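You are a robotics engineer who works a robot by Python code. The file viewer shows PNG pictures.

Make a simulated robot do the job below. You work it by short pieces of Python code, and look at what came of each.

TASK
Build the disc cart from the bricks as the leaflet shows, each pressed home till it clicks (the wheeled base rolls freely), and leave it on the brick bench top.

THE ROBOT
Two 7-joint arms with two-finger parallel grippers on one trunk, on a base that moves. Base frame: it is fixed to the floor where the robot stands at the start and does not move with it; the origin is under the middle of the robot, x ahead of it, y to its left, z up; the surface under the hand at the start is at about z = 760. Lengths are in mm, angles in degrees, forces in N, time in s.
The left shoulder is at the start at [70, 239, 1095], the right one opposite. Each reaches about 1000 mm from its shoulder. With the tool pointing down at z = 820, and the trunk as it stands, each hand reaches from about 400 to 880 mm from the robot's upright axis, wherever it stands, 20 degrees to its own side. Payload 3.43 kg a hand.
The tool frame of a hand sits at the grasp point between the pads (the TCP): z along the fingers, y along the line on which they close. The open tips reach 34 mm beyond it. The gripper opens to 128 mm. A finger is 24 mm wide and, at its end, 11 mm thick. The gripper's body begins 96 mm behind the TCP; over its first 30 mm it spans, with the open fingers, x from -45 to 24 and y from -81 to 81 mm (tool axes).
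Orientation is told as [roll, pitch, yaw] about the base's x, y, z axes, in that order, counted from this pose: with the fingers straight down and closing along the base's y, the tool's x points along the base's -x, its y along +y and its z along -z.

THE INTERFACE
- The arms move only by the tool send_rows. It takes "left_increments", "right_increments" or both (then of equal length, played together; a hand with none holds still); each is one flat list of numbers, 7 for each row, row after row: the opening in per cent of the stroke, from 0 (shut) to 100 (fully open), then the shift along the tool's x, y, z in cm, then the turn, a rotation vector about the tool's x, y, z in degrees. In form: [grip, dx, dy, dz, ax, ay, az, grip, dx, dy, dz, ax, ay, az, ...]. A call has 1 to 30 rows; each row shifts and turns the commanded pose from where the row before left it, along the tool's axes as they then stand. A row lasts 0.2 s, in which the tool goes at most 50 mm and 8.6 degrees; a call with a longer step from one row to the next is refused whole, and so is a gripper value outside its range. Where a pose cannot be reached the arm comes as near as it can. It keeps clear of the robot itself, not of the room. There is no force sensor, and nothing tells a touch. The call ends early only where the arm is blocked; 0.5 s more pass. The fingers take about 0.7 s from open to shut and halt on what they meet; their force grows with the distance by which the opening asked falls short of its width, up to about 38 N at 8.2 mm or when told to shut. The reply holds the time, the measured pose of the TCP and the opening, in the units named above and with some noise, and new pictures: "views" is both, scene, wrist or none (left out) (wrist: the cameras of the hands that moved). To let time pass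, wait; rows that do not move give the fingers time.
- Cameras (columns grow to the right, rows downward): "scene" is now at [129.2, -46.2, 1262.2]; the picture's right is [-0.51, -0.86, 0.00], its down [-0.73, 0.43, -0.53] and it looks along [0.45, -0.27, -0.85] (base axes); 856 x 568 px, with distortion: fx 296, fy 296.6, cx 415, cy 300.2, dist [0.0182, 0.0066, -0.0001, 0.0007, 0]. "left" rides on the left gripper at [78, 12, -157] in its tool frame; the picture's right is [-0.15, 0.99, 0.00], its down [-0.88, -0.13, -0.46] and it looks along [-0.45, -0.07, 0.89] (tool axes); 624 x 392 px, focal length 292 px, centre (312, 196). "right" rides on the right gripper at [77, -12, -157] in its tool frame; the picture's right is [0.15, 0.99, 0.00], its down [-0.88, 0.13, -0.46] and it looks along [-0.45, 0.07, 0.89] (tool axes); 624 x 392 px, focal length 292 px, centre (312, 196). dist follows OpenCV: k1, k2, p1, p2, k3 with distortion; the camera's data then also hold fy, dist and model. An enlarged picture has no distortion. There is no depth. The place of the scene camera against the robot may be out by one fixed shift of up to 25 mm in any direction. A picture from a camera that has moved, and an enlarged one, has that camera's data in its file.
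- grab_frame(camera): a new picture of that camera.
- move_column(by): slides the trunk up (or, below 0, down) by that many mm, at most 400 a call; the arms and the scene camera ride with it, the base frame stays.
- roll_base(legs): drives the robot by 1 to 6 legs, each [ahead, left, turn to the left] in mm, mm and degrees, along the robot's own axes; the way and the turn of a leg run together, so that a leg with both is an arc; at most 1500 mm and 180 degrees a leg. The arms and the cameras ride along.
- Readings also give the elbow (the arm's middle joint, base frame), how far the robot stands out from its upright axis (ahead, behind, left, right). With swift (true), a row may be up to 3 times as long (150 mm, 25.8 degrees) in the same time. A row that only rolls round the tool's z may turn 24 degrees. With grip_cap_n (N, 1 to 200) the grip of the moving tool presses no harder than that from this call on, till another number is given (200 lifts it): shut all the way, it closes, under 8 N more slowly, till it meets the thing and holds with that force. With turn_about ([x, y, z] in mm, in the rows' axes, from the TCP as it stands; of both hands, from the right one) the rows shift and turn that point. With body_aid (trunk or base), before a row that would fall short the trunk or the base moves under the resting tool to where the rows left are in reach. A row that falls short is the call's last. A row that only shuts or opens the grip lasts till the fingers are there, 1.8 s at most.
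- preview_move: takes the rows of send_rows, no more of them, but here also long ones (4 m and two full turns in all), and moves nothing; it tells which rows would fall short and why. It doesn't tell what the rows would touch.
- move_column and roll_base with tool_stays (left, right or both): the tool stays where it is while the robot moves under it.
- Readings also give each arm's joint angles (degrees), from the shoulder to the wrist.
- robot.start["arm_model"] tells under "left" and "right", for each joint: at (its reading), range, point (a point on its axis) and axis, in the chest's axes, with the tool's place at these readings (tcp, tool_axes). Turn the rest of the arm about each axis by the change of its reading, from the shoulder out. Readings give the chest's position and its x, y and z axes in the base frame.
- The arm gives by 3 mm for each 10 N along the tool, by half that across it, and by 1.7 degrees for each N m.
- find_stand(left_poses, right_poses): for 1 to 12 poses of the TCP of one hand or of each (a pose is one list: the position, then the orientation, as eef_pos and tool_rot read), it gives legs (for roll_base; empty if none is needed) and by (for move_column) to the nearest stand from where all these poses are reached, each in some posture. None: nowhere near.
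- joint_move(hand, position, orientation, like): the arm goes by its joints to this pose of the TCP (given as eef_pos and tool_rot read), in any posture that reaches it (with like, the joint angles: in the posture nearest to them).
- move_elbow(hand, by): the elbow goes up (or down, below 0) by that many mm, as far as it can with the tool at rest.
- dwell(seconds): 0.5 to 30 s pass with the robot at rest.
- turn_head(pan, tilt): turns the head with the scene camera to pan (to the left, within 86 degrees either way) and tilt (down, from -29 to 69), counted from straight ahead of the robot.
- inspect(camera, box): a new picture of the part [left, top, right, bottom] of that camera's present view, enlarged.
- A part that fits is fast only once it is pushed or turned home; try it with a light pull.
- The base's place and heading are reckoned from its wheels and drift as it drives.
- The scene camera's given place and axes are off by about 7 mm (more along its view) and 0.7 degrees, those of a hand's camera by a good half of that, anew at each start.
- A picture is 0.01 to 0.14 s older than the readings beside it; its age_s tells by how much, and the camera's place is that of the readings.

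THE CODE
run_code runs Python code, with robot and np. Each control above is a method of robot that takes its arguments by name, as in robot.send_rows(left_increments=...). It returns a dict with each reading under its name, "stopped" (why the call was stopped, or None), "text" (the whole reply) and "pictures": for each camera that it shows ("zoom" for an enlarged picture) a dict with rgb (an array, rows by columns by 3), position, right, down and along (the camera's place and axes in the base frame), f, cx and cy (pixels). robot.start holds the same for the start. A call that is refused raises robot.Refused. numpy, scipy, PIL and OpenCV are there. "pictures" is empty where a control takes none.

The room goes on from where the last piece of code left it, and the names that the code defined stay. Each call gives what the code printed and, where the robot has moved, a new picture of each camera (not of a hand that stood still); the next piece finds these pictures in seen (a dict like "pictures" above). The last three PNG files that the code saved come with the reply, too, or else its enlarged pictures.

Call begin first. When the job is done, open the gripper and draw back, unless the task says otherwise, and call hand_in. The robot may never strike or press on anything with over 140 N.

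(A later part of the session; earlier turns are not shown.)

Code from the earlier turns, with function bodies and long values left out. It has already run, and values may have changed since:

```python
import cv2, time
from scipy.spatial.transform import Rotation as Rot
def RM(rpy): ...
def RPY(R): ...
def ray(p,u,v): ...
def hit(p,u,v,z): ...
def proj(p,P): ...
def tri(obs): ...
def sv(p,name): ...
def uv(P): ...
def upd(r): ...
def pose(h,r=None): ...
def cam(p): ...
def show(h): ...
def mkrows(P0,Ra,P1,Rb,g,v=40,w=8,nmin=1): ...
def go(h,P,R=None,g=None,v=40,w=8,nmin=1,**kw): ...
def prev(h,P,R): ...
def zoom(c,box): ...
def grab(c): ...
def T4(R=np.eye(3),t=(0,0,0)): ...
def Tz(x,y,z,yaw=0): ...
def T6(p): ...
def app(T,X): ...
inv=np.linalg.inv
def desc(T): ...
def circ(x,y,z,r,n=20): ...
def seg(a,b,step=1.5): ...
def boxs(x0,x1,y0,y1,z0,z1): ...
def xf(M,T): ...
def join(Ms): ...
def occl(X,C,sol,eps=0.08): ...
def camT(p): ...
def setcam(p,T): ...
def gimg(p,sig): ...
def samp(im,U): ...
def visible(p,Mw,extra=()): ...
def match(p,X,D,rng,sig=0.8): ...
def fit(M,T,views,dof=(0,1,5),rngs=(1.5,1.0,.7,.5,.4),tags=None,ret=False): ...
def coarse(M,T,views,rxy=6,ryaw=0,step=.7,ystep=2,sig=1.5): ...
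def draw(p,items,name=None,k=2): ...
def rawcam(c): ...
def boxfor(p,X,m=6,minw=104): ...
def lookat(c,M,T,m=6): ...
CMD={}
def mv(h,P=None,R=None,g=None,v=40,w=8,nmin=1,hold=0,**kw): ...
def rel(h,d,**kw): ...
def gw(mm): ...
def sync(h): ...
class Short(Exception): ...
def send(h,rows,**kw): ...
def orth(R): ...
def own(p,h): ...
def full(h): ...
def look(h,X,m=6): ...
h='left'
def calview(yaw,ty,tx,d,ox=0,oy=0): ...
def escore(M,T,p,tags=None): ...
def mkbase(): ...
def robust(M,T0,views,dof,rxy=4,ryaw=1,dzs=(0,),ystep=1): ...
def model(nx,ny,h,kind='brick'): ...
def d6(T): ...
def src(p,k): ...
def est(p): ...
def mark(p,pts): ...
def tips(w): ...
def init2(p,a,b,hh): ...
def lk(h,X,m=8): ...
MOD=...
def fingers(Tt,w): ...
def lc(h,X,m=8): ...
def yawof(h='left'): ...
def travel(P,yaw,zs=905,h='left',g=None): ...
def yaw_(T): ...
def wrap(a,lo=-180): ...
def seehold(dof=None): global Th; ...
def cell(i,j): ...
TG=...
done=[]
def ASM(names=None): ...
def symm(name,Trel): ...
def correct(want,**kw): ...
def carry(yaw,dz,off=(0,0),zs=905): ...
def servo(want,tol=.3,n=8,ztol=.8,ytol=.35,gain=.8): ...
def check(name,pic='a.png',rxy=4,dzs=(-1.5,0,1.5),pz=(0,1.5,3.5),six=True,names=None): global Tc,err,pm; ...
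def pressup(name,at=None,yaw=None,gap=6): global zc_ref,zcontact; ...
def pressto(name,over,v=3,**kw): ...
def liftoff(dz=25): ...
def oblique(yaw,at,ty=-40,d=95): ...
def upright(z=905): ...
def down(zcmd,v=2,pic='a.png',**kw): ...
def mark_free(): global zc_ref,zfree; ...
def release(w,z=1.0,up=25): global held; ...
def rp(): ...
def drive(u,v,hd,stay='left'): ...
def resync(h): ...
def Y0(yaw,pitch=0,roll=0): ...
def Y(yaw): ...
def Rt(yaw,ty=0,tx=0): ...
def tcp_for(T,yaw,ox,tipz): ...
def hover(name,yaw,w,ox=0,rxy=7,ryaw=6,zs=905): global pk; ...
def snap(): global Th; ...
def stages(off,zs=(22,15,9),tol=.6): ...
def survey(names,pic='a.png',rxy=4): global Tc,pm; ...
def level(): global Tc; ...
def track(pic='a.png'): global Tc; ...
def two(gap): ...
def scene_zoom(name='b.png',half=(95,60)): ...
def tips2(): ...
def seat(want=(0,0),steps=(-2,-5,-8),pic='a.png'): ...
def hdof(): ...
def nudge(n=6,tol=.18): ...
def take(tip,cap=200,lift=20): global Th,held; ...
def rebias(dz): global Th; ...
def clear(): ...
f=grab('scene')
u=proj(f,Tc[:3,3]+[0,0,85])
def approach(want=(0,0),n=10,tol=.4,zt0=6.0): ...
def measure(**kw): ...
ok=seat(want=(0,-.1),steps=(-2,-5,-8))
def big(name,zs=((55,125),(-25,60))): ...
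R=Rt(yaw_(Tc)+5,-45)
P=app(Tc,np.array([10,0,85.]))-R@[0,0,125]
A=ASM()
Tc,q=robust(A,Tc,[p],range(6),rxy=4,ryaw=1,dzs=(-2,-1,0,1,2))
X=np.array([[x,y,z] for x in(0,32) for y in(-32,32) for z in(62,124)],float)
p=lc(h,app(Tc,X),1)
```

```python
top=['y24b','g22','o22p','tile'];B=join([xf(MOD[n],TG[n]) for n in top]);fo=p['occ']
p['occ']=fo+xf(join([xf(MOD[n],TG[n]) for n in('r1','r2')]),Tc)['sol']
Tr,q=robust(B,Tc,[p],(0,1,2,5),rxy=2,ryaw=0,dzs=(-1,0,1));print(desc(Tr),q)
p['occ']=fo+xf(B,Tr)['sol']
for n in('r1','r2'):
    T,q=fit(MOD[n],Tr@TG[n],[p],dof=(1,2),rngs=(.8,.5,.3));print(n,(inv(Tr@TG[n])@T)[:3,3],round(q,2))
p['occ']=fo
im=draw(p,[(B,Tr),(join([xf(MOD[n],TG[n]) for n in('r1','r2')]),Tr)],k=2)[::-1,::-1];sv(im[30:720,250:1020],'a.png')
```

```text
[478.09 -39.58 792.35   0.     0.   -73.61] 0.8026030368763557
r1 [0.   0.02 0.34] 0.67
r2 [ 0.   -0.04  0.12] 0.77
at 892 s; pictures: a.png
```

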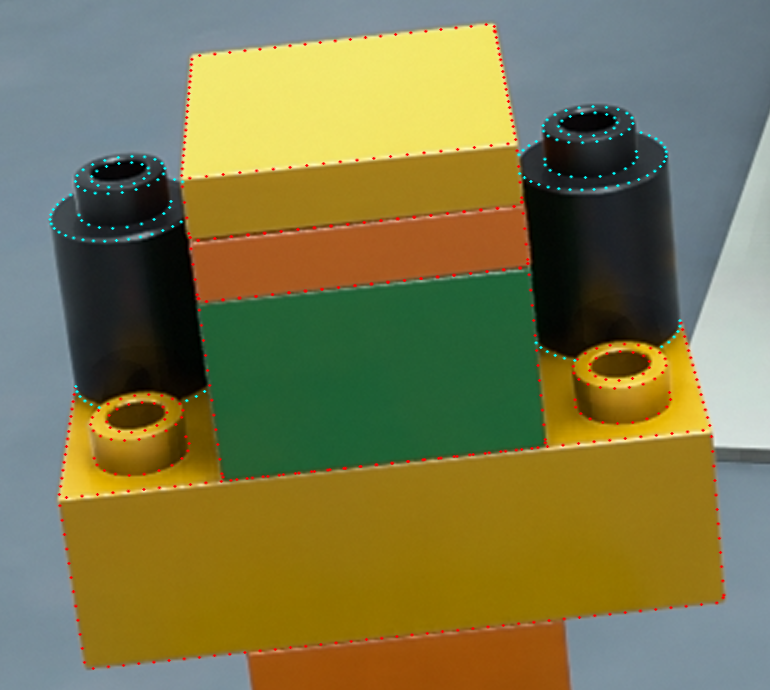

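```python
rel(h,[-30,60,50],v=20)
mv(h,[380,200,1040],Y(-10),g=100)
mv('right',g=100,hold=4)
upd(robot.dwell(seconds=2))
f=grab('scene');u=proj(f,Tc[:3,3]+[0,0,40]);sv(zoom('scene',[u[0]-75,u[1]-50,u[0]+75,u[1]+50]),'a.png')
fl=full(h);show(h);show('right');print('blue expected at',proj(fl,[287,151,781]),proj(f,[287,151,781]))
```

```text
['left hand out of reach, approached as far as the arm can: row 2 (row 2: joint 3, 7 at its end (1 is at the shoulder); short by 9.0 mm and 1.0 degrees)', "left joints allow a turn about the tool's z of: [20.0, -360.0]"]
Traceback (most recent call last):
  File "code109", line 2, in <module>
    rel(h,[-30,60,50],v=20)
    ~~~^^^^^^^^^^^^^^^^^^^^
  File "code19", line 9, in rel
    def rel(h,d,**kw): return mv(h,CMD[h][:3,3]+np.array(d,float),**kw)
                              ~~^^^^^^^^^^^^^^^^^^^^^^^^^^^^^^^^^^^^^^^
  File "code19", line 8, in mv
    r=send(h,rows,**kw);CMD[h]=T4(R,P);return r
  File "code20", line 7, in send
    print([l for l in r['text'].split('\n') if ':' not in l[:30] or 'short' in l or 'block' in l]); sync(h); raise Short(h)
                                                                                                             ^^^^^^^^^^^^^^
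Short: left
at 893 s; pictures: scene, left
```

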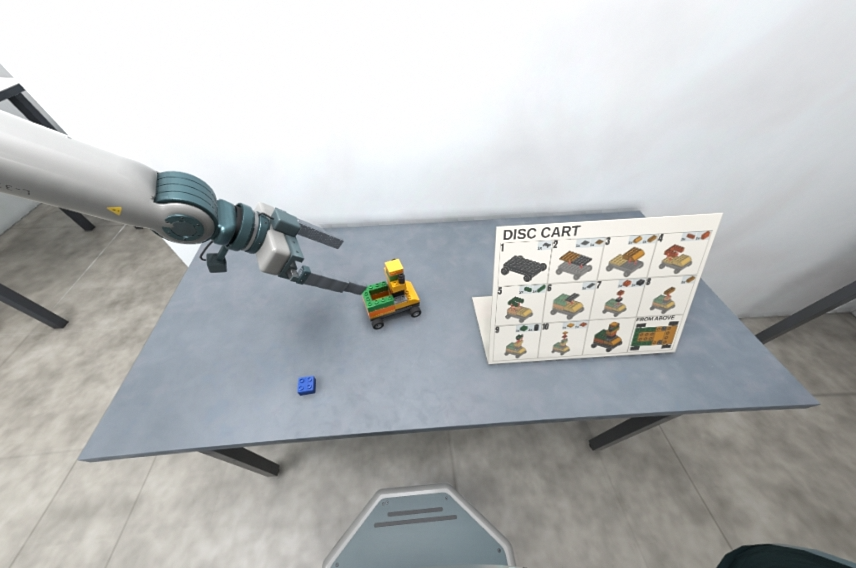

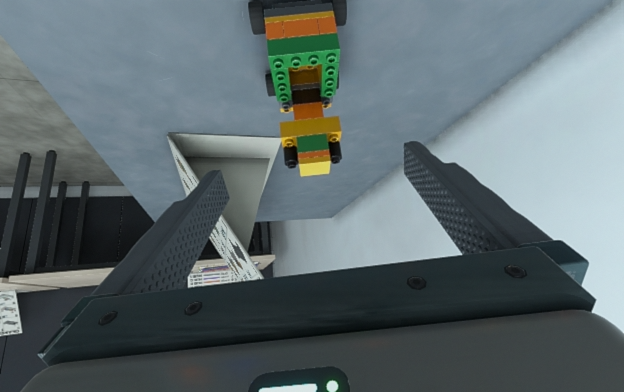

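```python
P=CMD[h][:3,3].copy();R=CMD[h][:3,:3]@Rot.from_euler('z',-20,degrees=True).as_matrix()
print(prev(h,P+[0,0,10],R));mv(h,P+[0,0,10],R)
print(prev(h,[440,70,1030],Y(-10)));mv(h,[440,70,1030],Y(-10),w=5)
mv(h,[360,230,1040],Y(10),g=100)
mv('right',g=100,hold=4)
upd(robot.dwell(seconds=2))
f=grab('scene');u=proj(f,Tc[:3,3]+[0,0,40]);sv(zoom('scene',[u[0]-75,u[1]-50,u[0]+75,u[1]+50]),'a.png')
fl=full(h);show(h);show('right');print('blue expected at',proj(fl,[287,151,781]))
```

```text
every row is in reach
every row is in reach
left P [ 360.3   228.72 1043.2 ] rpy [ 0.1 -0.1 10.3] w 127.8 q [125.2, 53.1, -124.0, 124.1, -75.5, 75.1, -106.7] elb [ 182.66  504.82 1359.  ]
right P [  83.31 -597.86 1198.9 ] rpy [ -0.    0.2 -20. ] w 128.1 q [60.4, 123.1, -33.3, 128.7, -57.5, 102.9, -142.7] elb [-237.07 -669.35 1345.9 ]
blue expected at [252.11  50.55]
at 904 s; pictures: scene, right, left, a.png
```

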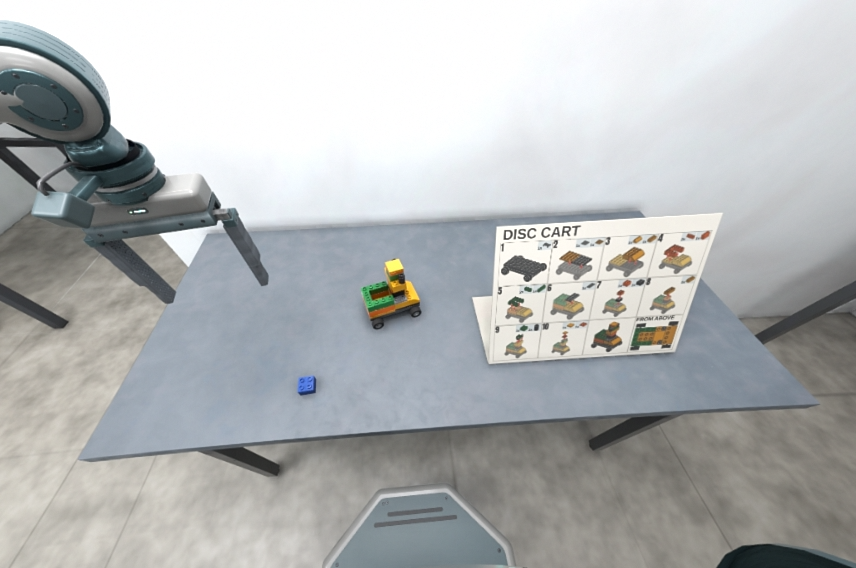

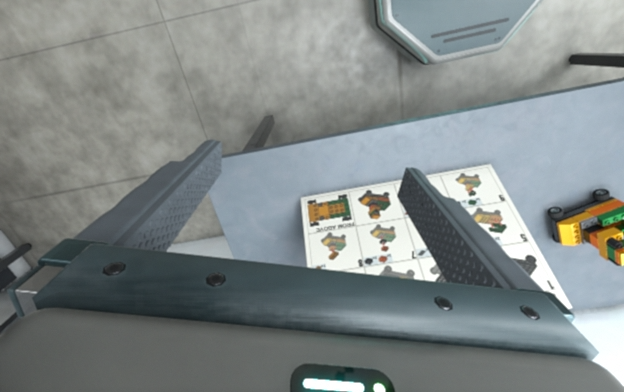

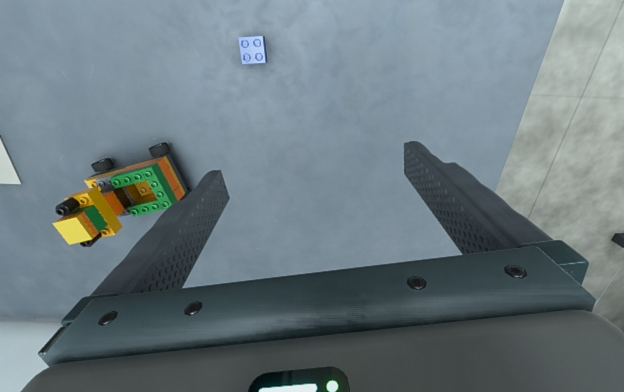

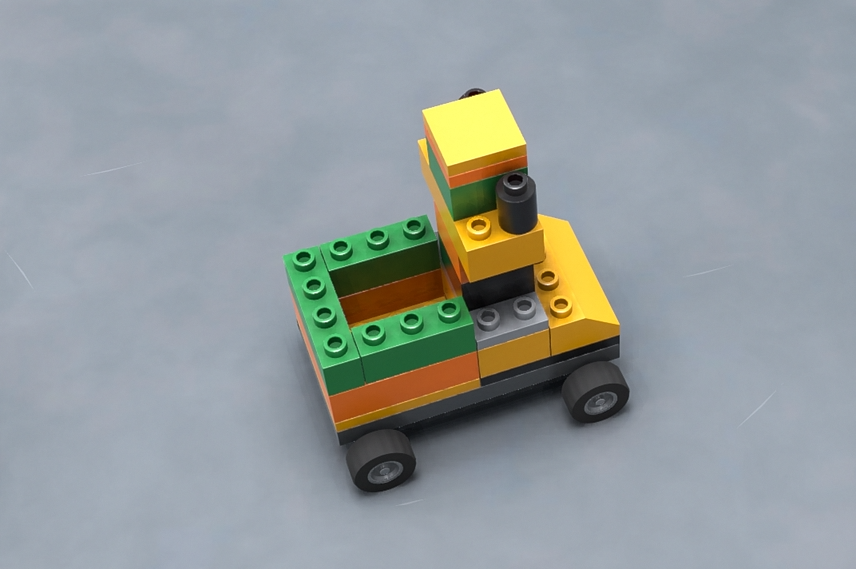

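Request:
hand_in()

```text
Handed in.
```

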